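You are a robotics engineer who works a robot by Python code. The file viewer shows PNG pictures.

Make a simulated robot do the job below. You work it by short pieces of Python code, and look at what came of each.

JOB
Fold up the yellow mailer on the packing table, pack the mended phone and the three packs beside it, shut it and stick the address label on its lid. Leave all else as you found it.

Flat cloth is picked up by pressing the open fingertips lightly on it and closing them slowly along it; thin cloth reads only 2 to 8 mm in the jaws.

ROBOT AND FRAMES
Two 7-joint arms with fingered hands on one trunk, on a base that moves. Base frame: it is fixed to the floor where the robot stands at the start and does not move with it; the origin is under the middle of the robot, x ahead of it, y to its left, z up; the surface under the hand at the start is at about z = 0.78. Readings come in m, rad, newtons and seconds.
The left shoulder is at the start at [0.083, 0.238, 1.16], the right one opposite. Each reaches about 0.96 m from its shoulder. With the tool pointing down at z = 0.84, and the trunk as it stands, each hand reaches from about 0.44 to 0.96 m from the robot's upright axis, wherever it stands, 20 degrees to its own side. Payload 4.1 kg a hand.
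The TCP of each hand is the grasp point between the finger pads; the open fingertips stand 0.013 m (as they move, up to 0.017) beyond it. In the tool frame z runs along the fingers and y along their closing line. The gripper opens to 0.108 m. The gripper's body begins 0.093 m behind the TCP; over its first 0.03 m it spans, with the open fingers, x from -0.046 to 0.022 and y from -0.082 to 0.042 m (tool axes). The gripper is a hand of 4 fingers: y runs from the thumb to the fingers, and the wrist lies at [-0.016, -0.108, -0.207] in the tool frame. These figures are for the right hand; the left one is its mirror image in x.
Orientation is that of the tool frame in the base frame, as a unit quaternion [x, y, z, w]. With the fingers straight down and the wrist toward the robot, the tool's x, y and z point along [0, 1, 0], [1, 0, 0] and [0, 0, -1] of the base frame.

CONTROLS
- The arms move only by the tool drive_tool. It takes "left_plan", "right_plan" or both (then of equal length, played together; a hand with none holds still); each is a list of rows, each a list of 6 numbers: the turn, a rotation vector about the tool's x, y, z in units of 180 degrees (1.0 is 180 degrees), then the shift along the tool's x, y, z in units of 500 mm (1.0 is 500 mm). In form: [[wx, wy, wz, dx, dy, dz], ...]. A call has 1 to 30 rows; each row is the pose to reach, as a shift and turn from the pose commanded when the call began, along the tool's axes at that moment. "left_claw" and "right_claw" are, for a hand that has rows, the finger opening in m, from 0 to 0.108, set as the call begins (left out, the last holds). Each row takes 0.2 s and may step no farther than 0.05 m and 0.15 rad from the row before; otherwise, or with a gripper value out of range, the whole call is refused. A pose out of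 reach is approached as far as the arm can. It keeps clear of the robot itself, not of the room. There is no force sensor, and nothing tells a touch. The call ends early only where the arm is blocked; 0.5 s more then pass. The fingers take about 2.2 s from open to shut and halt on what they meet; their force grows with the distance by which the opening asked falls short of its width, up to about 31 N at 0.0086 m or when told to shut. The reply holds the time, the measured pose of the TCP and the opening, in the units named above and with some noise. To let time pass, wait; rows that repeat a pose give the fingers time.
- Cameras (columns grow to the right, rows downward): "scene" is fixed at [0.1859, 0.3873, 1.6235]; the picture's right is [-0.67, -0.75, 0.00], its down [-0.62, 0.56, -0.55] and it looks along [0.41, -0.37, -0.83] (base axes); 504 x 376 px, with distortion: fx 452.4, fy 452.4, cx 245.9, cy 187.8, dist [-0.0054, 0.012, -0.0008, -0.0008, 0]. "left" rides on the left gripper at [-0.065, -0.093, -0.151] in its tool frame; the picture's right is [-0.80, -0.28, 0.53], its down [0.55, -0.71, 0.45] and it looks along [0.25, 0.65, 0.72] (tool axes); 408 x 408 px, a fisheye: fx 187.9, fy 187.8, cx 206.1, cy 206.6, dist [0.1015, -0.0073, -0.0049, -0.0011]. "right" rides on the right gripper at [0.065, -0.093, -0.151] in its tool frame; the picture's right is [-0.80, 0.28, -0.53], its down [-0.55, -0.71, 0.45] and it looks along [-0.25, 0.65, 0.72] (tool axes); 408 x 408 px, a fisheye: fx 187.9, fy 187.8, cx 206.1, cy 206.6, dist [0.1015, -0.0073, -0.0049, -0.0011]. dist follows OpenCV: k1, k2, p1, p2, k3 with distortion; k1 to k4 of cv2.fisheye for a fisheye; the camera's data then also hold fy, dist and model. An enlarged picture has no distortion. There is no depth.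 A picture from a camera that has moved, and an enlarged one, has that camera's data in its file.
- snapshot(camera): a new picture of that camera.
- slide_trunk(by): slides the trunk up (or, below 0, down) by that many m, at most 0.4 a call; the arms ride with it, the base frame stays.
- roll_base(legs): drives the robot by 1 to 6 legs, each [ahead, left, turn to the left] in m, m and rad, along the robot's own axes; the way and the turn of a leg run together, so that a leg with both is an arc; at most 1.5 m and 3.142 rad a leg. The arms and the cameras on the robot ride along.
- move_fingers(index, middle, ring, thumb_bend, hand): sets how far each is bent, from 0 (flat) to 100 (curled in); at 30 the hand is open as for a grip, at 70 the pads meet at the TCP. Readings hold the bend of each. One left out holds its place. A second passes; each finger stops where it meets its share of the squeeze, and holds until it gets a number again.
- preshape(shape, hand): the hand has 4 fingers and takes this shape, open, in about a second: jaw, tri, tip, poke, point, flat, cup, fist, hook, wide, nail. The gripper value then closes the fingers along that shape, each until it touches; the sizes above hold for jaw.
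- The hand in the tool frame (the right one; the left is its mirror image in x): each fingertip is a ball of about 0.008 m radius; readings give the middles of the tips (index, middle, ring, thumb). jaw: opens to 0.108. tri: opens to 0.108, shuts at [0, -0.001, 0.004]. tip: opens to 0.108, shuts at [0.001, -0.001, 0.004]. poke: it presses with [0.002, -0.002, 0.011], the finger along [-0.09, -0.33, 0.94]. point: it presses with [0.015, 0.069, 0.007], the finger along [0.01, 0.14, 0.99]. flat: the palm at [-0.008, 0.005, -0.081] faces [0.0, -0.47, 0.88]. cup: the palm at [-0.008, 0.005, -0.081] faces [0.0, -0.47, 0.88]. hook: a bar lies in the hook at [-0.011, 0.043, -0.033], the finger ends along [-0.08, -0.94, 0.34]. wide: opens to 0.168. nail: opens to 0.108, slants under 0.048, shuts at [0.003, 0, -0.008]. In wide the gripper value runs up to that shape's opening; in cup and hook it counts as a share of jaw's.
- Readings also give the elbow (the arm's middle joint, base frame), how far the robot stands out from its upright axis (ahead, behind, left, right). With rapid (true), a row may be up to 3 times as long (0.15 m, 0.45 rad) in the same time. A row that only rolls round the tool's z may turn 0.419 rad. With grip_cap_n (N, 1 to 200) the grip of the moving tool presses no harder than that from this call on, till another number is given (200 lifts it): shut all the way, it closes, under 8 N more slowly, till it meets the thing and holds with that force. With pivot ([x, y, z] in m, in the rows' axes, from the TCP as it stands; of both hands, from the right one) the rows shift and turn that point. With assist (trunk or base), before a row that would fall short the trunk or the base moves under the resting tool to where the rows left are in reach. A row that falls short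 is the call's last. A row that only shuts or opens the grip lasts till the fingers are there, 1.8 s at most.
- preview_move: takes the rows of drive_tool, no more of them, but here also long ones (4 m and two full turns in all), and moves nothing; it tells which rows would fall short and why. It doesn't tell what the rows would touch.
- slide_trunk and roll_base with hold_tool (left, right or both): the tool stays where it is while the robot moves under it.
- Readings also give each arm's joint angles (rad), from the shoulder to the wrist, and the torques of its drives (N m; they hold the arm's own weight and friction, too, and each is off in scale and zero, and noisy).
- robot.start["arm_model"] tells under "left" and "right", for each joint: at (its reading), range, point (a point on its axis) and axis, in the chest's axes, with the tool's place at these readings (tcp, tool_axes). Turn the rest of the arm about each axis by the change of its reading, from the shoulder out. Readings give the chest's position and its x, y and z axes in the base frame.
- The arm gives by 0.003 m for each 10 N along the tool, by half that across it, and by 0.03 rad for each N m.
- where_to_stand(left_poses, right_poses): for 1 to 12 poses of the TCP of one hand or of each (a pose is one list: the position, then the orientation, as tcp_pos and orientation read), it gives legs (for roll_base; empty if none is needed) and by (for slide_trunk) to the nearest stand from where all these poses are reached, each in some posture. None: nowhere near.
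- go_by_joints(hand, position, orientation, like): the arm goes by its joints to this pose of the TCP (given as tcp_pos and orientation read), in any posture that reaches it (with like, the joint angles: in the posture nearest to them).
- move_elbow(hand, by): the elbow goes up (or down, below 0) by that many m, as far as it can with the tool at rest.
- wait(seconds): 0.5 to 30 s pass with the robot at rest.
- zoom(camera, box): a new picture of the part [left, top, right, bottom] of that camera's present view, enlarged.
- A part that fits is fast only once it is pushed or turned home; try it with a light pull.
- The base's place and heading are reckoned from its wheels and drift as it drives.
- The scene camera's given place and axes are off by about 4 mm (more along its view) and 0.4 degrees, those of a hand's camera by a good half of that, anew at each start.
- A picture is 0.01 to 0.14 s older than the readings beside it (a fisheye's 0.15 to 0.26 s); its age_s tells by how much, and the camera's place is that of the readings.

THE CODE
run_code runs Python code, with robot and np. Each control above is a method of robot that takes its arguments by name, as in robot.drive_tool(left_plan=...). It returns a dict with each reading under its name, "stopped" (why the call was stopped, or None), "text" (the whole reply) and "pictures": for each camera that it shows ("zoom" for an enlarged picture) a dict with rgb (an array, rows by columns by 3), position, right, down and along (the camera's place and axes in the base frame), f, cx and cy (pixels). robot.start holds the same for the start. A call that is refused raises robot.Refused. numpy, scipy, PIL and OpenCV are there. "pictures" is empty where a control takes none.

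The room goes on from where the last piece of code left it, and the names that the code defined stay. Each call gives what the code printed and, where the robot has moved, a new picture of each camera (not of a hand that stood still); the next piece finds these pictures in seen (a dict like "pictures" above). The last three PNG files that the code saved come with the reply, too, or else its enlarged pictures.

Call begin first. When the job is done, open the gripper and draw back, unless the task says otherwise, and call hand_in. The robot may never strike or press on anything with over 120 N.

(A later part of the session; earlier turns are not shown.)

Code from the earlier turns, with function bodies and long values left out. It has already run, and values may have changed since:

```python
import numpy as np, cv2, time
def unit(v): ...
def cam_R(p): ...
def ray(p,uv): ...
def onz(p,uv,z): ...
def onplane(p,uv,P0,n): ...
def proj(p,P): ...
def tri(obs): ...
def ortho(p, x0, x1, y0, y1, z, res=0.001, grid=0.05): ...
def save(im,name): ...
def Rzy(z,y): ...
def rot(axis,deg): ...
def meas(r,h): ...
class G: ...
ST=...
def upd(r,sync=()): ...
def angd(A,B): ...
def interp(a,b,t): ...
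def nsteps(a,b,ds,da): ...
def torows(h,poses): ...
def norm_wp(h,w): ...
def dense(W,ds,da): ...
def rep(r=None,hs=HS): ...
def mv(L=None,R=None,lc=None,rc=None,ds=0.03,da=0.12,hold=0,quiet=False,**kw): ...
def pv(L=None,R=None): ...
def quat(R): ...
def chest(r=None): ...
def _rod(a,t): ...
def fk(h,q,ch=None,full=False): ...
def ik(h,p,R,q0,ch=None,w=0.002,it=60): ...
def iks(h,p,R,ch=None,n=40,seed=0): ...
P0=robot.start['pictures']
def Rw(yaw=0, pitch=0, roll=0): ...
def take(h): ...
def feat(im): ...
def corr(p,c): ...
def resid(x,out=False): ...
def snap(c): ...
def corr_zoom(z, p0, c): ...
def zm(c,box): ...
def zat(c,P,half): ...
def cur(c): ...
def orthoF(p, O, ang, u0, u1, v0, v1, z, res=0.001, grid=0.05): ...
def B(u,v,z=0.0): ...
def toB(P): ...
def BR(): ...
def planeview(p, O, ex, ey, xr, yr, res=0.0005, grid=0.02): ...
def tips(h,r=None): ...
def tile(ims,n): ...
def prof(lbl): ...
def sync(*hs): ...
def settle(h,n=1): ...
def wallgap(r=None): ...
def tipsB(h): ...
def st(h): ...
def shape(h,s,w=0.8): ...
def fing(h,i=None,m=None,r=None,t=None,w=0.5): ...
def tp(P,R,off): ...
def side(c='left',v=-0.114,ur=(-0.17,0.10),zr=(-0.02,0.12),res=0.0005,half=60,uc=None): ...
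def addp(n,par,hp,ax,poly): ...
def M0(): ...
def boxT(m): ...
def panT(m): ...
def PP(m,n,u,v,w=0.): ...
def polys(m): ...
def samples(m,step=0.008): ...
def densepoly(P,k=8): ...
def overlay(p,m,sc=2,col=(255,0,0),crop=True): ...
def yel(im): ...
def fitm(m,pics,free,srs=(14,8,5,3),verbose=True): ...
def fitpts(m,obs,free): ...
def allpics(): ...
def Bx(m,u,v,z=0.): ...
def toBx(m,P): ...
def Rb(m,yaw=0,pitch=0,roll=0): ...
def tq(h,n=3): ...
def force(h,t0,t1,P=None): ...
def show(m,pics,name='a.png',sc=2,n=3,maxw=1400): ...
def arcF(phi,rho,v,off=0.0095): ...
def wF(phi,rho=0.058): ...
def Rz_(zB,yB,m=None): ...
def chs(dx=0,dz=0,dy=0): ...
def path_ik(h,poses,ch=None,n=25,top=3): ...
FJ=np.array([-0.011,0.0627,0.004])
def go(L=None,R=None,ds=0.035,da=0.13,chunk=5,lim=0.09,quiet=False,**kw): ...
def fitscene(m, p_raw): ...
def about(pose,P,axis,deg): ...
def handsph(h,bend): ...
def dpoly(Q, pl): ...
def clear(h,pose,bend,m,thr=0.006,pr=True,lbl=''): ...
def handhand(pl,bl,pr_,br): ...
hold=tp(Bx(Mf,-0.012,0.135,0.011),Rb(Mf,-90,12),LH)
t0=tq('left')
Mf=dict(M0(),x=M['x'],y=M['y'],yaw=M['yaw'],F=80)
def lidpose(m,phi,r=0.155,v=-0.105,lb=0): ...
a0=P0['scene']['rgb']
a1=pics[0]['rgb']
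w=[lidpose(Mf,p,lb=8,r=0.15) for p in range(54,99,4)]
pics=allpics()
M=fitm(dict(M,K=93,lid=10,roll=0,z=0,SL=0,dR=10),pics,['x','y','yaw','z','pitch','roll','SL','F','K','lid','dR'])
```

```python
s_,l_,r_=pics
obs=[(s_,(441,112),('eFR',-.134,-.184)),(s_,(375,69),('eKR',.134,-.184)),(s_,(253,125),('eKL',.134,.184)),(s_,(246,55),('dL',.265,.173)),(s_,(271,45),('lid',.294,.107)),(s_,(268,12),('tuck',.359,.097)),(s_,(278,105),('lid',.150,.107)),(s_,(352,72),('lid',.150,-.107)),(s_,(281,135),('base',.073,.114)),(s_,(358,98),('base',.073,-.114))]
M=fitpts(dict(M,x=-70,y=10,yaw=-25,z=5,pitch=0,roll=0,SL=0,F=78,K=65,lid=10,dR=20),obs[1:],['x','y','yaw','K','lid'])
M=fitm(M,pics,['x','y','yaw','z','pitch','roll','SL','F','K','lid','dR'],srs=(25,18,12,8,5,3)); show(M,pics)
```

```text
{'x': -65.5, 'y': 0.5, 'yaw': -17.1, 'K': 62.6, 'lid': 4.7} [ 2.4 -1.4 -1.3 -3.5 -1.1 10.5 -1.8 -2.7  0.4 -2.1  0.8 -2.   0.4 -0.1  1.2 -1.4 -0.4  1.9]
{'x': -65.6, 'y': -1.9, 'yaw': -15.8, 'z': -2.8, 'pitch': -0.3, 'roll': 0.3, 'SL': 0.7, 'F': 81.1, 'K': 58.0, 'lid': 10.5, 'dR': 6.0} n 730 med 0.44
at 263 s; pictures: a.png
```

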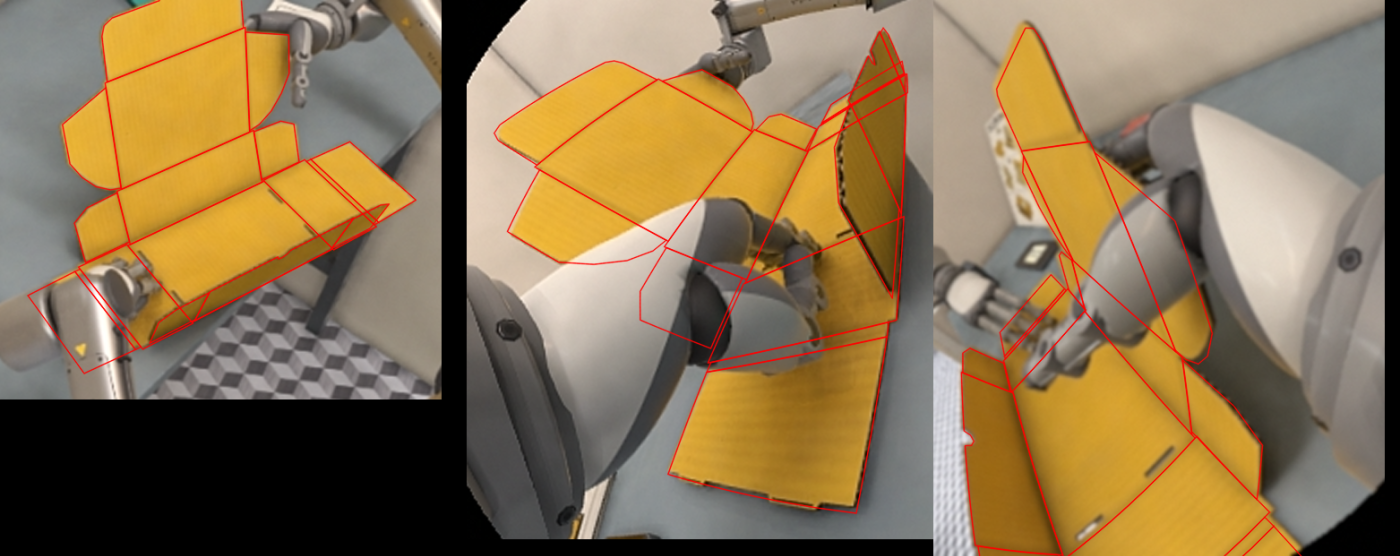

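```python
Mc=dict(M); print(toBx(M,tips('right')))
def lidpose2(m,phi,r,v,lb=0,off=0.0105):
    p,R=lidpose(m,phi,r=r,v=v,lb=lb); return p,R
w=[lidpose(M,p,lb=8*(p-10)/50,r=0.175,v=-0.12) for p in (56,48,40,32,24,16,10)]
pv(R=w); mv(R=w,ds=0.015,da=0.08)
p,R=ST.cmd['right']; zz=R[:,2].copy(); zz[2]=0; zz=unit(zz)
mv(R=[(p-zz*0.09+[0,0,0.0],R),(p-zz*0.11+[0,0,0.08],R)],ds=0.02)
pics=allpics(); M=fitm(dict(M,K=18,lid=2,dR=3),pics,['x','y','yaw','z','pitch','roll','F','K','lid','dR'],srs=(22,14,8,5,3)); show(M,pics)
```

```text
[[ 0.1612 -0.0561  0.1729]
 [ 0.1603 -0.0594  0.1538]
 [ 0.1666 -0.0626  0.138 ]
 [ 0.0636 -0.1319  0.148 ]]
every row is in reach
right fingertips at the last pose, as now bent (base frame): [[0.795, -0.429, 0.802], [0.777, -0.424, 0.802], [0.759, -0.424, 0.799], [0.763, -0.414, 0.923]]
right p [ 0.7792 -0.4232  0.8648] err_mm [0.5 2.5 1.4] ang 0.8 open 0.1052 q [ 0.35  0.28  0.13  1.64  1.03 -1.56  1.96] elb [ 0.36 -0.58  0.91]
right p [ 0.7519 -0.5295  0.9434] err_mm [-2.9  3.6  0. ] ang 0.4 open 0.1052 q [ 0.32  0.5   0.27  1.75  1.27 -1.71  2.03] elb [ 0.36 -0.66  0.94]
{'x': -57.6, 'y': 6.5, 'yaw': -24.0, 'z': -1.5, 'pitch': -0.6, 'roll': 0.2, 'F': 80.1, 'K': 28.1, 'lid': -3.1, 'dR': 7.1} n 680 med 0.39
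at 272 s; pictures: scene, right, a.png
```

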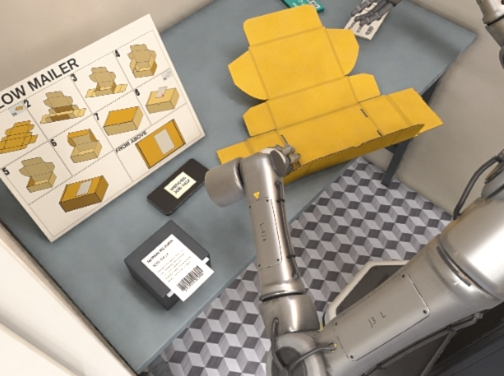

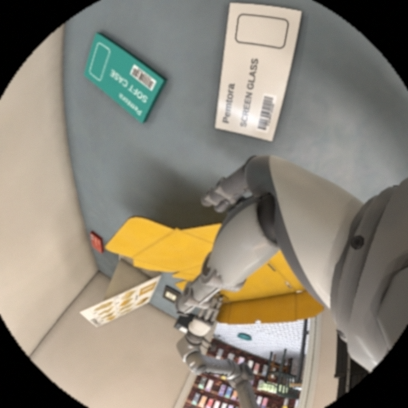

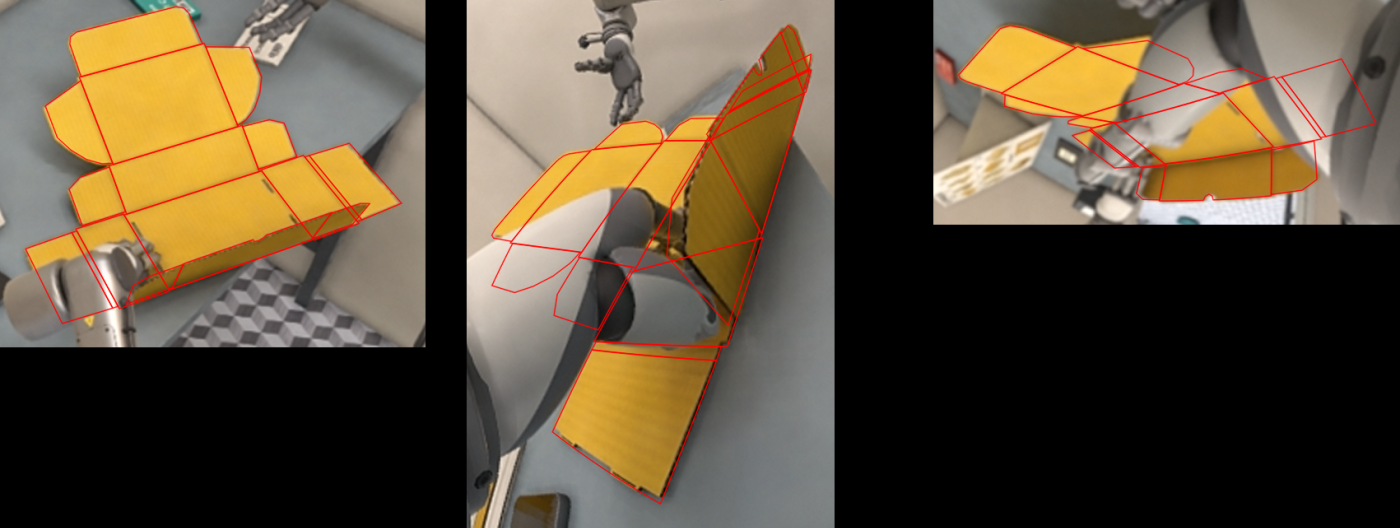

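```python
p,R=ST.cmd['left']
mv(L=[(p+[0.004,0,0.03],R),(p+[0.01,0,0.125],R)],ds=0.012,quiet=True)
shape('left','jaw',0)
pics=allpics(); M=fitm(M,pics,['x','y','yaw','F','K','lid'])
go(L=(Bx(M,-0.08,0.03,0.135),Rb(M,0,5)),lc=0.05); settle('left')
pics=allpics(); M=fitm(M,pics,['x','y','yaw','F','K','lid'])
mv(L=(Bx(M,-0.079,0.03,0.04),None),ds=0.02,quiet=True); mv(lc=0.0,hold=3,quiet=True); st('left')
Mt=dict(M,x=0,y=-45,yaw=0)
mv(L=[(Bx(dict(M,x=-20,y=-10,yaw=-18),-0.079,0.03,0.043),Rb(dict(M,yaw=-14),0,5)),(Bx(Mt,-0.079,0.03,0.043),Rb(Mt,6,5))],ds=0.008,da=0.03); st('left')
pics=allpics(); M=fitm(dict(Mt,yaw=-2),pics,['x','y','yaw','F','K','lid'],srs=(25,14,8,5,3)); show(M,pics)
```

```text
{'x': -51.9, 'y': 10.7, 'yaw': -24.6, 'F': 111.6, 'K': 3.9, 'lid': -0.6} n 303 med 0.39
left p [ 0.5023 -0.1914  0.9144] err_mm [-2.4  1.1 -0.6] ang 0.3 open 0.049 q [ 0.12  0.15 -0.87  2.48 -0.17 -1.78  0.45] elb [0.22 0.03 0.87]
wallgap {'left': 0.29, 'right': 0.142}
{'x': -66.1, 'y': 9.1, 'yaw': -18.9, 'F': 131.6, 'K': 0.4, 'lid': -1.4} n 326 med 0.28
left tcpB [-130.3   64.8   40.7] err [0.8 1.7 0.7] ang 0.4 tips [[-130.2, 54.9, 36.7], [-122.4, 73.6, 37.6], [-117.4, 88.9, 40.3], [-138.8, 66.5, 37.4]] bend [70.0, 71.0, 71.0, 68.0] op 0.0002
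left p [ 0.546  -0.2759  0.8257] err_mm [ 0.8 -0.3  2.7] ang 0.4 open 0.0002 q [ 0.18 -0.03 -1.06  1.92 -0.56 -1.72  1.07] elb [ 0.23 -0.05  0.87]
left tcpB [-78.2 -15.4  45.7] err [ 0.8 -0.4  2.7] ang 0.4 tips [[-74.0, -23.9, 41.9], [-75.0, -6.2, 43.1], [-78.7, 13.1, 46.0], [-87.3, -17.3, 43.2]] bend [70.0, 71.0, 71.0, 68.0] op 0.0002
{'x': -4.5, 'y': -34.0, 'yaw': 8.1, 'F': 117.4, 'K': 15.1, 'lid': 0.4} n 490 med 0.57
at 290 s; pictures: scene, left, a.png
```

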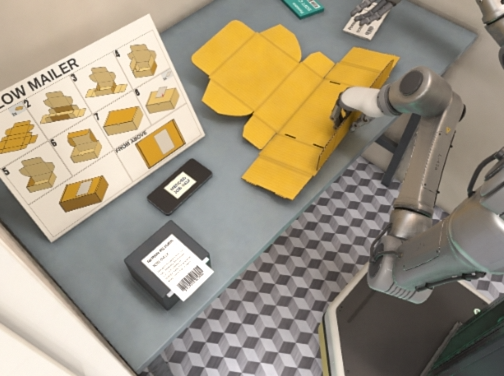

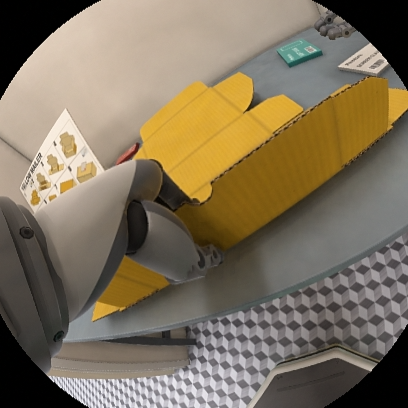

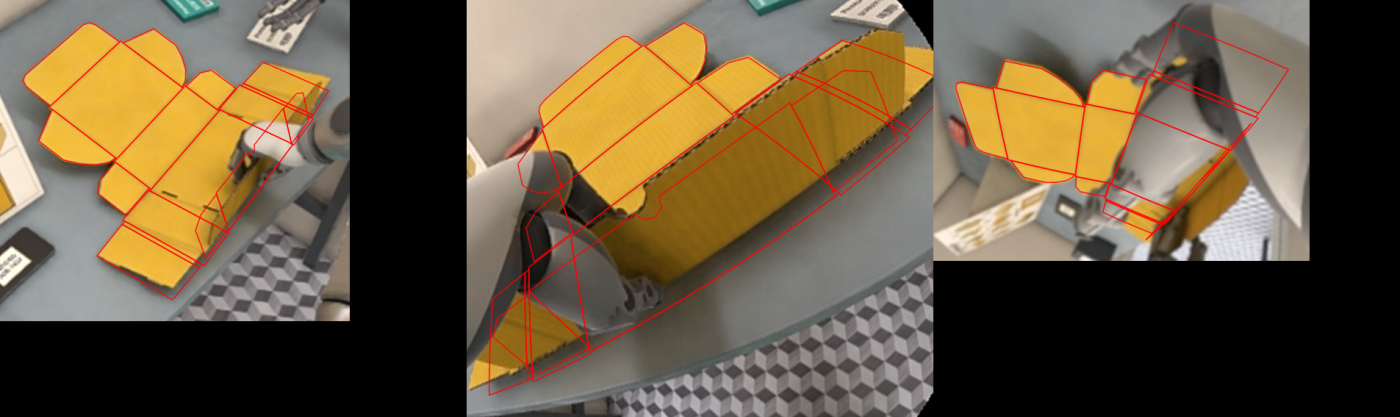

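```python
M=fitm(dict(M,pitch=8,z=10,F=88,K=24,x=0),pics,['x','y','yaw','z','pitch','roll','F','K','lid'],srs=(20,14,8,5,3))
p,R=ST.cmd['left']
mv(L=(p+BR()@[0,-0.003,-0.018],Rb(Mt,-2,5)),ds=0.006,da=0.03); st('left')
pics=allpics(); M=fitm(dict(M,yaw=2,y=M['y']-8,pitch=1,z=2),pics,['x','y','yaw','z','pitch','roll','F','K','lid'],srs=(25,14,8,5,3)); show(M,pics)
```

```text
{'x': -3.6, 'y': -34.0, 'yaw': 8.2, 'z': 10.3, 'pitch': 10.3, 'roll': 0.2, 'F': 75.6, 'K': 27.7, 'lid': -1.2} n 658 med 0.48
left p [ 0.5478 -0.2757  0.8059] err_mm [2.4 2.9 0.9] ang 0.4 open 0.0002 q [ 0.17  0.04 -1.07  1.93 -0.48 -1.61  1.01] elb [ 0.24 -0.02  0.87]
left tcpB [-76.4 -15.3  25.9] err [2.6 2.7 0.9] ang 0.4 tips [[-72.5, -25.0, 21.2], [-72.5, -6.2, 24.2], [-75.0, 12.6, 27.1], [-85.6, -16.0, 23.4]] bend [70.0, 71.0, 72.0, 67.0] op 0.0002
{'x': -2.7, 'y': -39.6, 'yaw': 3.9, 'z': 3.3, 'pitch': 3.4, 'roll': 0.3, 'F': 82.4, 'K': 27.7, 'lid': -0.4} n 669 med 0.4
at 292 s; pictures: scene, left, a.png
```

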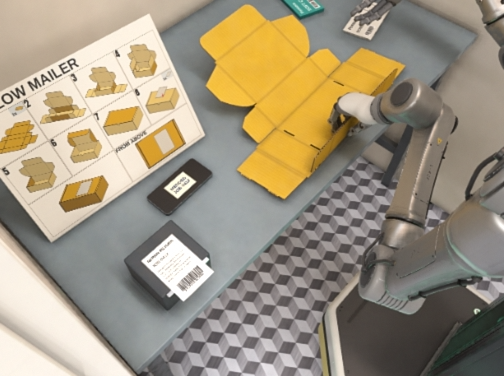

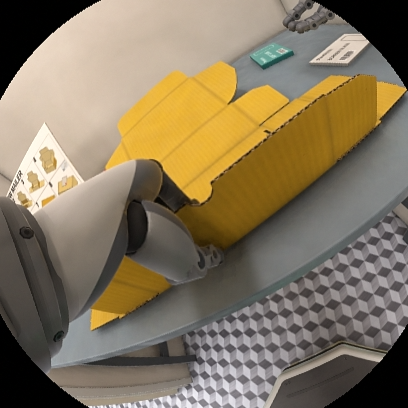

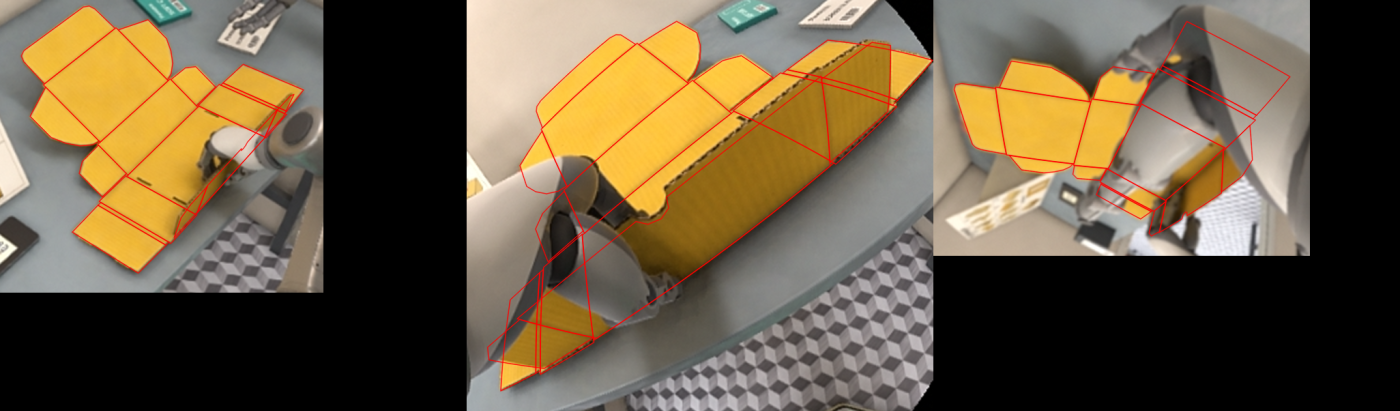

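```python
Mf=dict(M0(),x=-3,y=-40,yaw=3.9,F=78)
LB=[20,25,30,15]
def holdpose(m,u,v,yaw,lean,bend=LB,press=0.0):
    R0=rot(BR()@rot([0,0,1],m['yaw']+1e-9)[:,1],-lean)@Rb(m,yaw,0)
    n,P,r=handsph('left',bend); it=P[[i for i,k in enumerate(n) if k=='iT'][-1]]; tt=P[[i for i,k in enumerate(n) if k=='tT'][-1]]
    d=R0@(it-tt); ax=np.cross(d,[0,0,1]); R=rot(ax,-np.degrees(np.arcsin(d[2]/np.linalg.norm(d)))+1e-9)@R0
    return tp(Bx(m,u,v,0.0115-press),R,(it+tt)/2)
res=[]
for yaw in (-100,-90,-75,-60):
  for lean in (35,40,45,50,55):
    for u in (0.0,0.01,0.02,0.03):
      for v in (0.0,0.03,0.06):
        hp=holdpose(Mf,u,v,yaw,lean); c=clear('left',hp,LB,dict(Mf,K=130,lid=4),thr=0.03,pr=False)
        a=min([d for k,d in c.items() if k.split(':')[0] in('K','lid','tuck','dL','dR','eKL')]+[30]); b=min([d for k,d in c.items() if k.split(':')[0] in('F','eFL')]+[30])
        res.append((min(a,b+8),a,b,yaw,lean,u,v))
res.sort(reverse=True)
for r_ in res[:12]: print(r_)
print([r_ for r_ in res if r_[4]<=40][:5])
```

```text
(0, 0, -6, -90, 50, 0.01, 0.06)
(0, 0, -8, -90, 50, 0.01, 0.03)
(0, 0, -8, -100, 50, 0.0, 0.06)
(-1, -1, -8, -100, 50, 0.0, 0.03)
(-2, -2, -6, -75, 45, 0.0, 0.06)
(-2, -2, -6, -75, 45, 0.0, 0.03)
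(-2, -2, -6, -75, 45, 0.0, 0.0)
(-2, -2, -8, -90, 50, 0.01, 0.0)
(-3, -3, -3, -90, 45, 0.0, 0.06)
(-3, -3, -8, -100, 55, 0.02, 0.06)
(-3, -3, -9, -100, 55, 0.02, 0.03)
(-3, -3, -11, -100, 55, 0.02, 0.0)
[(-10, -10, 2, -75, 40, 0.0, 0.06), (-12, -12, 2, -75, 40, 0.0, 0.03), (-16, -16, 3, -60, 40, 0.0, 0.0), (-16, -16, 2, -60, 40, 0.0, 0.06), (-16, -16, 2, -60, 40, 0.0, 0.03)]
at 292 s; pictures: none, as the robot has not moved
```

```python
def lidpose(m,phi,r=0.11,v=-0.085,lb=0):
    mm=dict(m,K=phi,lid=lb); P=PP(mm,'lid',0.073+r,v,-0.0105); f=np.radians(phi+lb-m['pitch'])
    n=np.array([-np.sin(f),0,np.cos(f)]); er=np.array([np.cos(f),0,np.sin(f)])
    lead=np.radians(np.interp(np.degrees(f),[20,40,90,135],[2,8,14,16])); up=np.radians(np.interp(np.degrees(f),[20,90,135],[-5,-12,-12]))
    zz=np.array([0,1.,0])*np.cos(lead)+n*np.sin(lead)+er*np.tan(up)
    return tp(P,Rz_(zz,-n,m),FJ)
for phi in (28,45,70,100,130):
    mm=dict(Mf,K=phi,lid=3); pr_=lidpose(Mf,phi,lb=3); clear('right',pr_,[30]*4,mm,thr=0.003,lbl='R%d'%phi); print('   ',handhand(holdpose(Mf,0.007,0.04,-90,50),LB,pr_,[30]*4))
r_=path_ik('right',[lidpose(Mf,p,lb=3) for p in range(28,133,8)],top=2)
r_=path_ik('left',[holdpose(Mf,0.007,0.04,-90,l) for l in (15,30,50)],top=3)
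```

```text
R28 {'lid:iM': -3, 'lid:iT': -3, 'lid:mM': -3, 'lid:mT': -3, 'lid:rM': -3, 'lid:rT': -3, 'dR:iP': -10, 'dR:iM': -8, 'dR:iT': -1, 'dR:mP': -9, 'dR:mM': -4, 'dR:mT': -2, 'dR:rP': -9, 'dR:rM': -8, 'dR:rT': -3, 'dR:palm': 2}
    ('rT', 'rT', 134)
R45 {'lid:iM': -2, 'lid:iT': -2, 'lid:mM': -2, 'lid:mT': -2, 'lid:rM': -1, 'lid:rT': -1, 'dR:iP': -11, 'dR:iM': -5, 'dR:iT': 0, 'dR:mP': -10, 'dR:mM': -2, 'dR:mT': -1, 'dR:rP': -8, 'dR:rM': -5, 'dR:rT': -1, 'dR:palm': -3}
    ('rT', 'rT', 125)
R70 {'lid:iM': -1, 'lid:iT': -1, 'lid:mM': -1, 'lid:mT': -1, 'lid:rM': 0, 'lid:rT': 0, 'dR:iP': -9, 'dR:iM': -3, 'dR:iT': 2, 'dR:mP': -6, 'dR:mM': 0, 'dR:mT': 0, 'dR:rP': -5, 'dR:rM': -3, 'dR:rT': 0, 'dR:palm': -8}
    ('rT', 'rT', 108)
R100 {'lid:iM': 0, 'lid:iT': -1, 'lid:mM': 0, 'lid:mT': -1, 'lid:rM': 1, 'lid:rT': 0, 'dR:iP': -5, 'dR:iM': -1, 'dR:iT': 3, 'dR:mP': -3, 'dR:mM': 1, 'dR:mT': 1, 'dR:rP': -2, 'dR:rM': -1, 'dR:rT': 1, 'dR:palm': -11}
    ('rT', 'rT', 88)
R130 {'F:tT': 0, 'lid:iM': 0, 'lid:iT': -1, 'lid:mM': 0, 'lid:mT': -1, 'lid:rM': 1, 'lid:rT': 0, 'eFR:tB': -6, 'eFR:tM': -12, 'eFR:tT': -7, 'dR:iP': -3, 'dR:iM': 0, 'dR:mP': -1, 'dR:mM': 1, 'dR:mT': 1, 'dR:rP': -1, 'dR:rM': 0, 'dR:rT': 1, 'dR:palm': -12, 'table:fore': -4}
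    ('mM', 'mT', 67)
 mg 0.76 [ 0.64  0.66 -0.49  1.26  1.82 -1.17  1.25] [ 0.01  0.42  0.05  1.62  2.09 -1.25 -0.76] elb v [-0.43 -0.36] z 0.12
 mg 0.54 [ 0.57  0.42 -0.08  1.26  1.45 -1.46  1.27] [ 0.02  0.22  0.27  1.64  1.88 -1.46 -0.67] elb v [-0.34 -0.29] z 0.09
 mg 0.58 [ 0.81  0.6  -1.37  1.91  0.62 -0.77  0.02] [ 0.42  0.5  -1.27  1.85 -0.37 -0.69  0.05] elb v [0.42 0.43] z 0.15
 mg 0.57 [ 0.65  0.52 -1.16  1.91  0.66 -0.92 -0.19] [ 0.3   0.42 -1.13  1.86 -0.27 -0.68 -0.19] elb v [0.4  0.42] z 0.13
 mg 0.57 [ 0.34  0.2  -0.71  1.89  0.58 -1.28 -0.64] [ 0.06  0.19 -0.84  1.9  -0.04 -0.73 -0.8 ] elb v [0.32 0.33] z 0.09
at 292 s; pictures: none, as the robot has not moved
```

```python
FR=np.array([-0.0278,0.0614,0.0])
def lidpose(m,phi,r=0.105,v=-0.102,lb=0):
    mm=dict(m,K=phi,lid=lb); P=PP(mm,'lid',0.073+r,v,-0.0100); fd=phi+lb-m['pitch']; f=np.radians(fd)
    n=np.array([-np.sin(f),0,np.cos(f)]); er=np.array([np.cos(f),0,np.sin(f)])
    lead=np.radians(np.interp(fd,[20,40,90,135],[0,6,12,18])); up=np.radians(np.interp(fd,[20,90,135],[-5,-12,-15]))
    zz=np.array([0,1.,0])*np.cos(lead)+n*np.sin(lead)+er*np.tan(up)
    g=np.radians(np.interp(fd,[20,90,135],[17,80,105]))
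    return tp(P,Rz_(zz,[np.sin(g),0,-np.cos(g)],m),FR)
for phi in (28,45,70,100,130):
    mm=dict(Mf,K=phi,lid=3); pr_=lidpose(Mf,phi,lb=3); clear('right',pr_,[30]*4,mm,thr=0.001,lbl='R%d'%phi); print('   ',handhand(holdpose(Mf,0.007,0.04,-90,50),LB,pr_,[30]*4))
pe=lidpose(M,22); clear('right',pe,[30]*4,M,thr=0.008,lbl='entry'); out=BR()@rot([0,0,1],M['yaw'])@np.array([0,-0.10,0.0])
clear('right',(pe[0]+out,pe[1]),[30]*4,M,thr=0.015,lbl='out'); print(toB(ST.cmd['right'][0]),toB(pe[0]+out))
```

```text
R28 {'lid:iM': 1, 'lid:iT': 1, 'lid:mM': 1, 'lid:mT': 0, 'lid:rT': -1, 'dR:iP': -11, 'dR:iM': -6, 'dR:iT': 0, 'dR:mP': -10, 'dR:mM': -4, 'dR:mT': -2, 'dR:rP': -9, 'dR:rM': -9, 'dR:rT': -3}
    ('rT', 'rT', 148)
R45 {'lid:mT': 0, 'lid:rT': 0, 'dR:iP': -9, 'dR:iM': -3, 'dR:mP': -10, 'dR:mM': -1, 'dR:mT': 0, 'dR:rP': -10, 'dR:rM': -7, 'dR:rT': -2}
    ('rT', 'rT', 138)
R70 {'lid:rT': 0, 'dR:iP': -4, 'dR:iM': 1, 'dR:mP': -6, 'dR:rP': -7, 'dR:rM': -5, 'dR:rT': -1, 'dR:palm': -3}
    ('rT', 'rT', 121)
R100 {'lid:rT': 0, 'dR:mP': 0, 'dR:rP': -4, 'dR:rM': -2, 'dR:rT': 0, 'dR:palm': -7}
    ('rT', 'rT', 100)
R130 {'lid:rT': 0, 'dR:rP': 0, 'dR:rT': 0, 'dR:palm': -3}
    ('mP', 'mT', 78)
entry {'dR:iP': 0, 'dR:iM': 7, 'dR:mP': 0, 'dR:rP': 0, 'dR:rM': 3, 'dR:rT': 8, 'dR:palm': -2}
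out {}
[ 0.1079 -0.2895  0.1634] [ 0.1946 -0.226   0.0911]
at 292 s; pictures: none, as the robot has not moved
```

```python
mv(R=[(pe[0]+out+BR()@[-0.02,-0.03,0.02],pe[1]),(pe[0]+out,pe[1])],ds=0.025); settle('right')
mv(R=[(pe[0]+out*0.1,pe[1]),lidpose(M,27)],ds=0.012); st('right')
mv(lc=0.05,hold=2,quiet=True); p,R=ST.cmd['left']; mv(L=(p+[0,0,0.105],R),ds=0.02)
pics=allpics(); M=fitm(M,pics,['x','y','yaw','z','pitch','roll','F','K','lid','dR']); show(M,pics)
```

```text
right p [ 0.8343 -0.4595  0.8739] err_mm [-1.5  3.   2.8] ang 0.6 open 0.1052 q [ 0.77  0.47  0.04  0.84  1.33 -1.66  1.24] elb [ 0.5  -0.6   1.03]
right p [ 0.8153 -0.3652  0.878 ] err_mm [ 0.9  0.2 -2.4] ang 0.4 open 0.1045 q [ 0.66  0.34  0.02  1.14  1.27 -1.61  1.4 ] elb [ 0.47 -0.56  0.98]
right tcpB [ 182.5 -127.4   98. ] err [ 0.9  0.1 -2.4] ang 0.4 tips [[210.0, -120.3, 42.7], [192.4, -123.3, 37.6], [178.1, -129.7, 30.2], [155.2, -128.6, 152.7]] bend [30.0, 30.0, 30.0, 31.0] op 0.1045
left p [ 0.546  -0.2761  0.9104] err_mm [0.6 2.5 0.4] ang 0.3 open 0.0503 q [ 0.33 -0.03 -1.05  2.12 -0.42 -1.93  0.92] elb [ 0.29 -0.05  0.89]
{'x': -5.0, 'y': -39.7, 'yaw': 3.9, 'z': 2.9, 'pitch': 1.3, 'roll': 0.0, 'F': 71.9, 'K': 30.5, 'lid': -0.8, 'dR': 3.6} n 734 med 0.47
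at 302 s; pictures: scene, right, left, a.png
```

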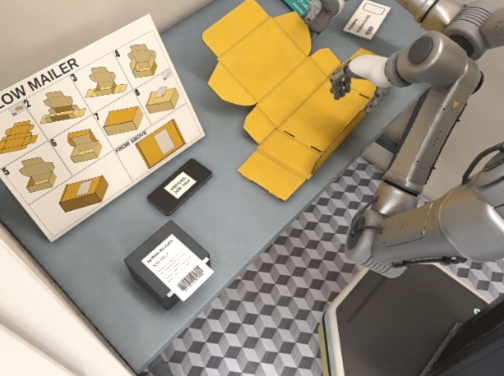

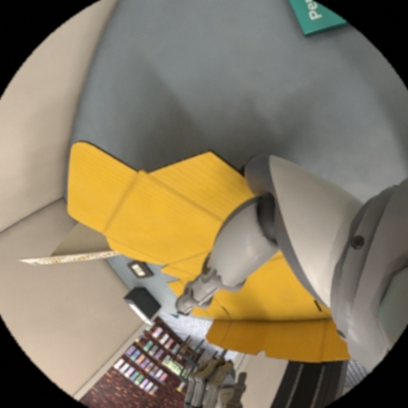

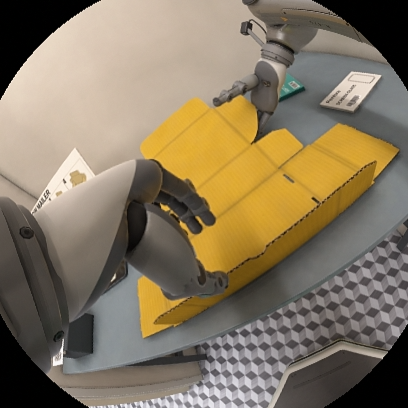

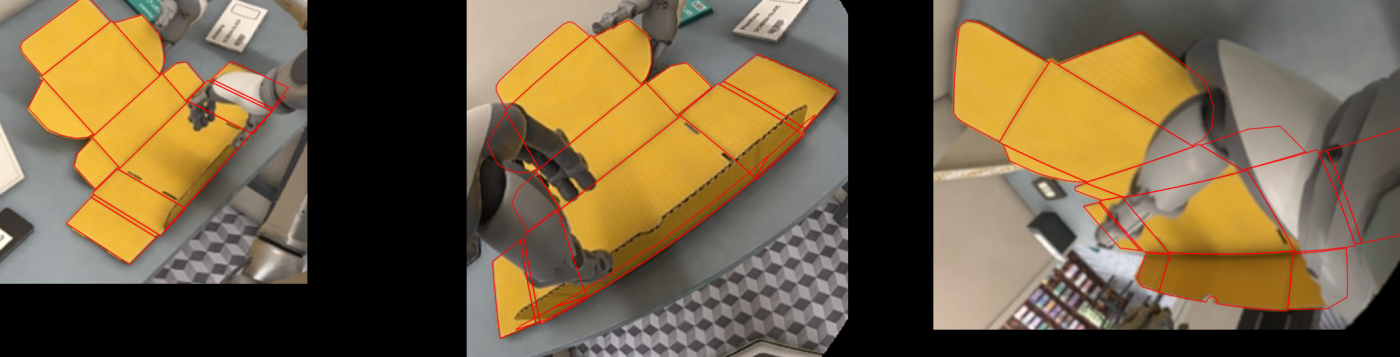

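```python
M=fitm(dict(M,F=87),pics,['x','y','yaw','z','pitch','roll','F','K','lid','dR'])
Mf=dict(M0(),x=M['x'],y=M['y'],yaw=M['yaw'],F=M['F'])
hp=holdpose(Mf,0.007,0.02,-90,15)
go(L=[(Bx(Mf,-0.05,0.04,0.14),Rb(Mf,-30,0)),(hp[0]+[0,0,0.105],hp[1])])
fing('left',*LB,w=1); print(ST.last['left_fingertips'])
mv(L=(hp[0]+[0,0,0.012],hp[1]),ds=0.02,quiet=True); settle('left'); t0=tq('left'); st('left')
mv(L=holdpose(Mf,0.007,0.02,-90,15,press=0.006),ds=0.006,hold=1,quiet=True); st('left'); print(force('left',t0,tq('left',1)))
mv(L=[holdpose(Mf,0.007-0.008*np.radians(l-15),0.02,-90,l,press=0.006) for l in range(20,51,5)],da=0.06,quiet=True); st('left'); print(ST.last['left_fingertips'],wallgap())
pics=allpics(); M=fitm(M,pics,['x','y','yaw','z','pitch','roll','F','K','lid','dR']); show(M,pics)
```

```text
{'x': -5.0, 'y': -39.7, 'yaw': 3.9, 'z': 2.8, 'pitch': 1.4, 'roll': 0.1, 'F': 71.9, 'K': 30.4, 'lid': -0.7, 'dR': 3.7} n 734 med 0.46
left p [ 0.6268 -0.268   0.8953] err_mm [1.  2.3 2.3] ang 0.5 open 0.0503 q [ 0.7   0.46 -0.98  2.09  0.72 -1.23 -0.14] elb [0.42 0.13 0.99]
wallgap {'left': 0.206, 'right': 0.227}
[[-0.0096, 0.0765, -0.003], [0.0106, 0.0714, 0.0032], [0.028, 0.0622, 0.0], [0.009, -0.0741, -0.0031]]
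left tcpB [  1.7 -17.1  21.1] err [-0.  -0.5  1.1] ang 0.4 tips [[-3.9, -95.9, 24.9], [17.2, -87.7, 22.8], [32.6, -77.3, 30.1], [5.0, 57.5, 24.4]] bend [20.0, 25.0, 30.0, 20.0] op 0.1376
left tcpB [  3.7 -18.    8.7] err [ 1.9 -1.3  6.7] ang 1.5 tips [[-1.6, -96.7, 14.3], [19.8, -88.0, 10.7], [34.8, -77.8, 19.1], [6.2, 55.1, 10.1]] bend [20.0, 25.0, 30.0, 12.0] op 0.1371
[ 2.1  6.1 15.7]
left tcpB [ -0.  -17.9   7.2] err [ 1.4 -0.9  4. ] ang 0.8 tips [[-7.4, -100.7, 8.2], [13.2, -87.2, 17.3], [22.0, -77.1, 32.9], [0.4, 47.3, 8.1]] bend [16.0, 25.0, 30.0, 15.0] op 0.1344
[[-0.0119, 0.0821, -0.0065], [0.0095, 0.0706, 0.0033], [0.028, 0.0622, 0.0], [0.0072, -0.0648, -0.0001]] {'left': 0.228, 'right': 0.224}
{'x': -5.0, 'y': -40.1, 'yaw': 4.1, 'z': 0.5, 'pitch': -0.7, 'roll': 0.0, 'F': 72.5, 'K': 27.7, 'lid': 3.0, 'dR': 1.6} n 639 med 0.59
at 316 s; pictures: scene, left, a.png
```

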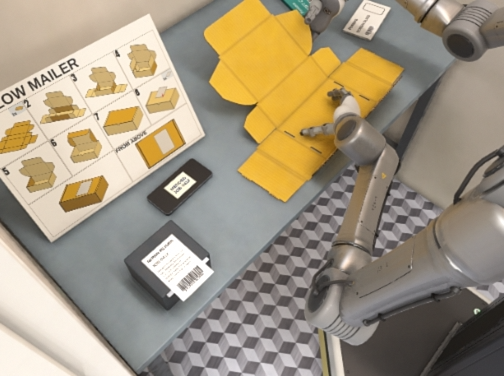

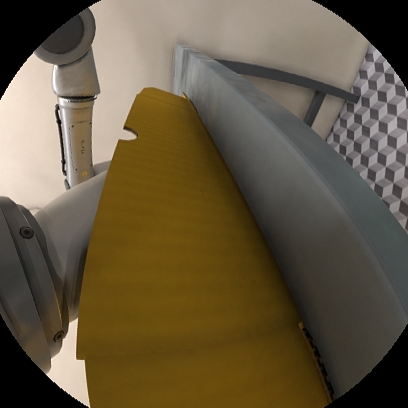

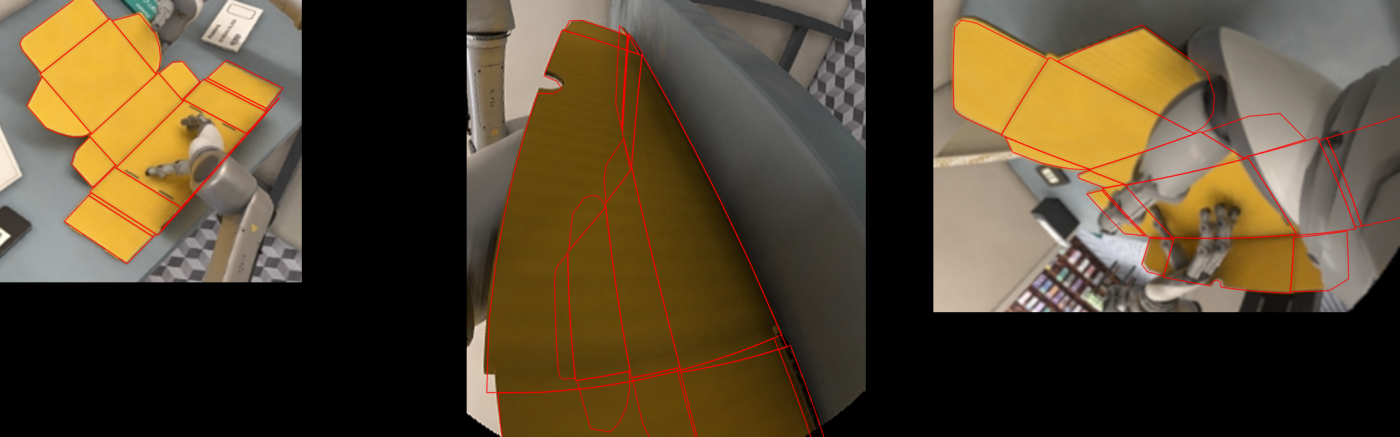

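```python
Mf=dict(M0(),x=M['x'],y=M['y'],yaw=M['yaw'],F=M['F'])
ph=28
for ph2 in (55,80,105):
    mv(R=[lidpose(Mf,p,lb=3) for p in np.linspace(ph,ph2,7)[1:]],ds=0.012,quiet=True); ph=ph2
    pics=allpics(); M=fitm(dict(M,K=ph-3,lid=4),pics,['x','y','yaw','z','pitch','K','lid','dR'],srs=(18,10,6,3))
    if abs(M['x']-Mf['x'])>8 or abs(M['yaw']-Mf['yaw'])>4: print('slid'); break
st('right'); st('left'); show(M,pics)
```

```text
{'x': -5.3, 'y': -40.5, 'yaw': 3.7, 'z': -0.1, 'pitch': 0.2, 'K': 54.3, 'lid': 3.6, 'dR': 10.5} n 641 med 0.6
{'x': -8.3, 'y': -40.8, 'yaw': 3.3, 'z': 0.4, 'pitch': -0.2, 'K': 76.4, 'lid': 7.8, 'dR': 4.8} n 617 med 0.56
{'x': -9.4, 'y': -40.6, 'yaw': 3.0, 'z': 2.3, 'pitch': -0.1, 'K': 97.6, 'lid': 9.2, 'dR': 5.1} n 630 med 0.64
right tcpB [  -4.  -145.9  136.4] err [ 0.3 -2.4  1. ] ang 0.4 tips [[46.1, -125.5, 139.7], [55.9, -130.8, 122.8], [58.3, -139.5, 105.9], [-63.4, -159.6, 131.9]] bend [35.0, 30.0, 30.0, 31.0] op 0.1034
left tcpB [ -1.2 -19.5   8.7] err [ 0.2 -2.5  5.5] ang 0.9 tips [[-9.6, -106.9, 13.5], [12.1, -88.8, 18.7], [20.9, -78.7, 34.3], [-0.8, 45.7, 9.7]] bend [12.0, 25.0, 30.0, 11.0] op 0.1382
at 322 s; pictures: scene, right, left, a.png
```

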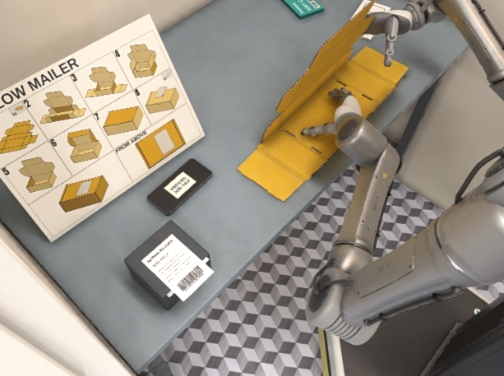

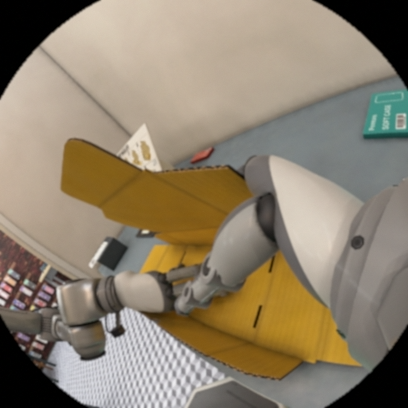

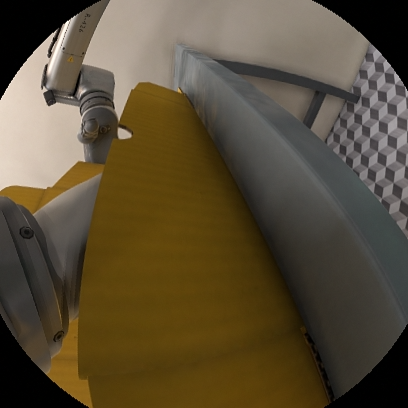

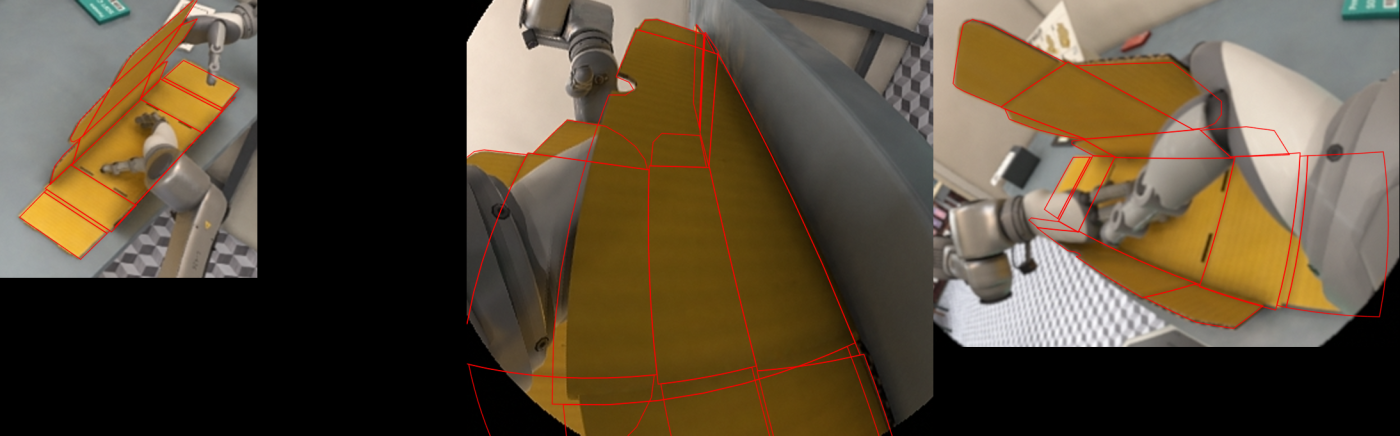

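```python
p,R=ST.cmd['left']; mv(L=(p+[0,0,-0.002],R),quiet=True)
Mf.update(x=M['x'],y=M['y'],yaw=M['yaw'])
for ph2 in (120,134):
    mv(R=[lidpose(Mf,p,lb=4,r=0.098) for p in np.linspace(ph,ph2,5)[1:]],ds=0.012,quiet=True); ph=ph2
    pics=allpics(); M=fitm(dict(M,K=ph-6,lid=8),pics,['x','y','yaw','z','pitch','F','K','lid','dR'],srs=(18,10,6,3))
    if abs(M['x']-Mf['x'])>10 or abs(M['yaw']-Mf['yaw'])>4: print('slid'); break
st('right'); st('left'); show(M,pics)
```

```text
{'x': -12.7, 'y': -37.5, 'yaw': -0.1, 'z': -1.6, 'pitch': -0.4, 'F': 71.0, 'K': 109.9, 'lid': 8.1, 'dR': 1.3} n 743 med 0.5
{'x': -15.0, 'y': -37.9, 'yaw': -1.9, 'z': -2.0, 'pitch': -0.8, 'F': 62.9, 'K': 117.3, 'lid': 14.0, 'dR': 6.2} n 630 med 0.41
slid
right tcpB [ -61.  -141.6   91.7] err [-1.2 -0.6  1.5] ang 0.1 tips [[-12.3, -125.1, 108.7], [1.4, -131.9, 94.8], [7.0, -142.1, 81.4], [-117.4, -151.2, 71.5]] bend [35.0, 30.0, 29.0, 31.0] op 0.1036
left tcpB [ -0.1 -18.6   7.5] err [ 1.3 -1.6  6.3] ang 1.4 tips [[-9.2, -110.3, 14.5], [13.2, -88.0, 17.0], [21.9, -78.0, 32.8], [-0.7, 49.5, 10.4]] bend [10.0, 25.0, 30.0, 7.0] op 0.145
at 326 s; pictures: scene, right, left, a.png
```

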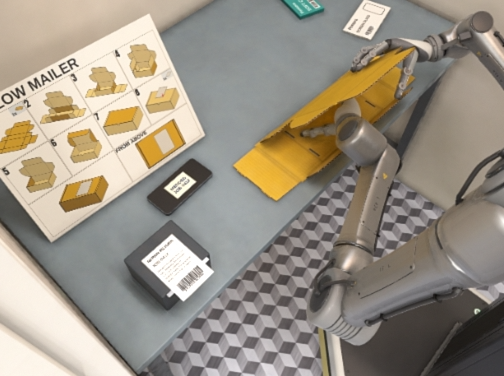

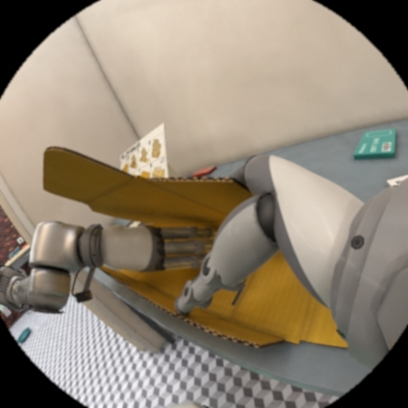

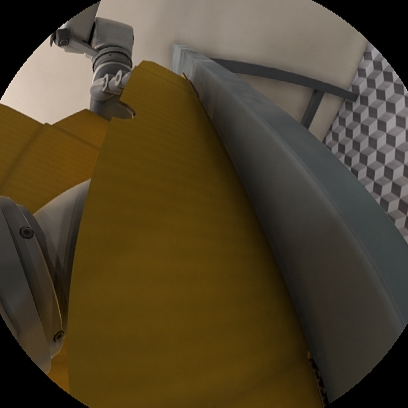

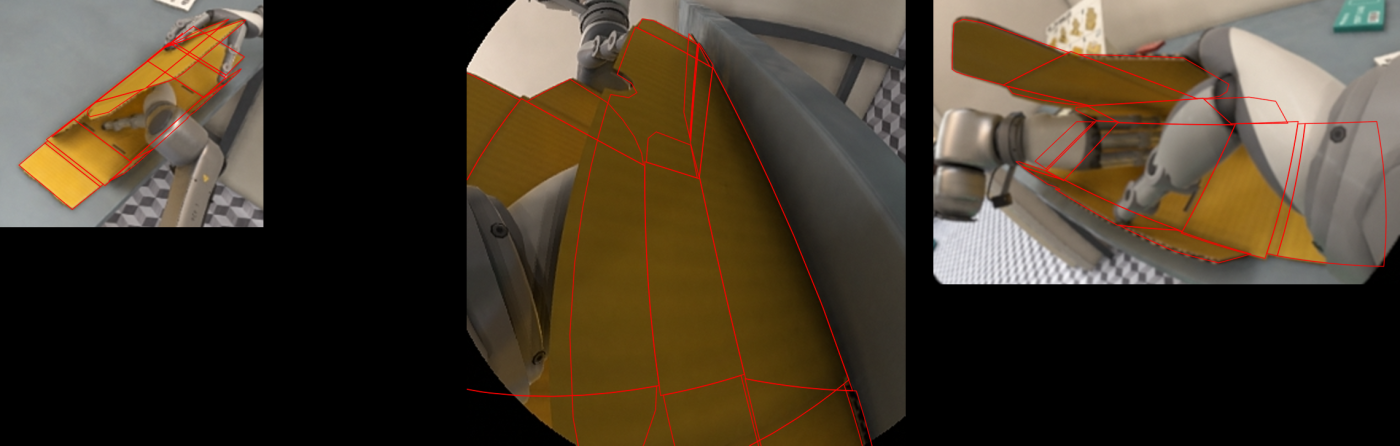

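```python
Mf.update(x=M['x'],y=M['y'],yaw=M['yaw'])
def lidpose3(m,phi,r,lb,g=78,v=-0.098):
    mm=dict(m,K=phi,lid=lb); P=PP(mm,'lid',0.073+r,v,-0.0095)
    g=np.radians(g); return tp(P,Rz_([-0.33,1,-0.10],[np.sin(g),0,-np.cos(g)],m),FR)
for phi in (118,131):
    clear('right',lidpose3(Mf,phi,0.088,4),[33,30,30,30],dict(Mf,K=phi,lid=4),thr=0.003); print(handhand(ST.cmd['left'],[10,25,30,10],lidpose3(Mf,phi,0.088,4),[30]*4))
clear('left',meas(ST.last,'left'),[10,25,30,10],dict(Mf,K=130,lid=4,F=70),thr=0.008)
mv(R=lidpose3(Mf,119,0.090,6),ds=0.008,da=0.06,quiet=True)
pics=allpics(); M=fitm(dict(M,lid=7),pics,['x','y','yaw','F','K','lid','dR'],srs=(14,10,6,3)); Mf.update(x=M['x'],y=M['y'],yaw=M['yaw'])
mv(R=[lidpose3(Mf,p,0.088,4) for p in (124,128,132)],ds=0.008,quiet=True,hold=1)
pics=allpics(); M=fitm(dict(M,K=128),pics,['x','y','yaw','F','K','lid','dR'],srs=(14,10,6,3)); st('right'); st('left'); show(M,pics)
```

```text
{'lid:rT': -1, 'dR:rM': 1, 'dR:rT': 0}
('rM', 'rT', 63)
 {'lid:rT': -1, 'dR:rM': 1, 'dR:rT': 0, 'dR:tB': -7, 'dR:tM': -6}
('iT', 'rT', 53)
 {'base:iT': 4, 'base:mT': 8, 'base:tT': 1, 'F:palm': -2, 'F:fore': -4, 'K:rP': 5, 'K:rM': -1, 'K:rT': -4, 'lid:rP': 2, 'lid:rM': 1, 'lid:rT': 6, 'lid:palm': 0, 'lid:fore': 6, 'tuck:fore': 5, 'dL:fore': 8, 'table:iT': 7, 'table:tT': 4}
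{'x': -14.5, 'y': -36.7, 'yaw': -1.7, 'F': 69.5, 'K': 115.7, 'lid': 3.6, 'dR': 8.8} n 1046 med 0.47
{'x': -15.0, 'y': -38.2, 'yaw': -1.9, 'F': 69.9, 'K': 126.9, 'lid': 3.6, 'dR': -0.4} n 690 med 0.41
right tcpB [ -49.7 -148.   114.4] err [-0.9 -1.6 -1. ] ang 0.4 tips [[9.2, -126.8, 108.3], [5.4, -129.5, 89.5], [4.1, -136.3, 72.9], [-109.0, -162.6, 122.4]] bend [30.0, 30.0, 29.0, 31.0] op 0.1053
left tcpB [ -0.2 -18.8   7.5] err [ 1.2 -1.8  6.3] ang 1.3 tips [[-9.6, -110.5, 14.6], [12.9, -88.2, 17.1], [21.3, -78.3, 32.4], [-0.6, 49.3, 10.4]] bend [10.0, 25.0, 30.0, 7.0] op 0.145
at 330 s; pictures: scene, right, a.png
```

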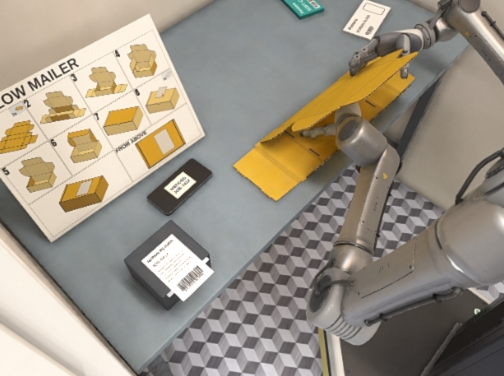

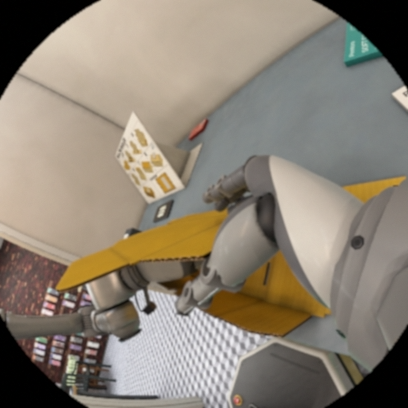

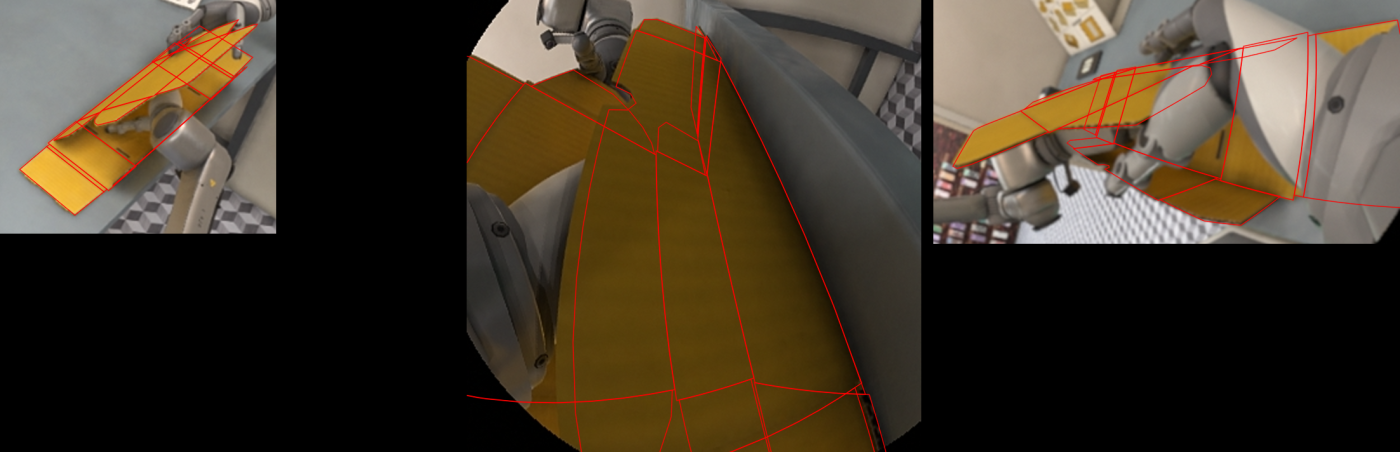

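```python
fing('left',r=95)
mv(R=[lidpose3(Mf,p,0.088,4) for p in (135,137)],ds=0.008,quiet=True,hold=1)
pics=allpics(); M=fitm(dict(M,K=131),pics,['x','y','yaw','F','K','lid','dR'],srs=(10,6,3))
mv(R=[lidpose3(Mf,p,0.09,4) for p in range(130,72,-6)],ds=0.012,quiet=True,hold=1)
pics=allpics(); M=fitm(dict(M,K=88,lid=2),pics,['x','y','yaw','F','K','lid','dR'],srs=(20,10,6,3)); show(M,pics)
```

```text
{'x': -14.5, 'y': -38.0, 'yaw': -1.8, 'F': 69.2, 'K': 133.3, 'lid': -0.1, 'dR': -5.7} n 651 med 0.65
{'x': -13.9, 'y': -36.5, 'yaw': -1.6, 'F': 69.2, 'K': 97.7, 'lid': 0.9, 'dR': 1.9} n 689 med 0.47
at 336 s; pictures: scene, right, a.png
```

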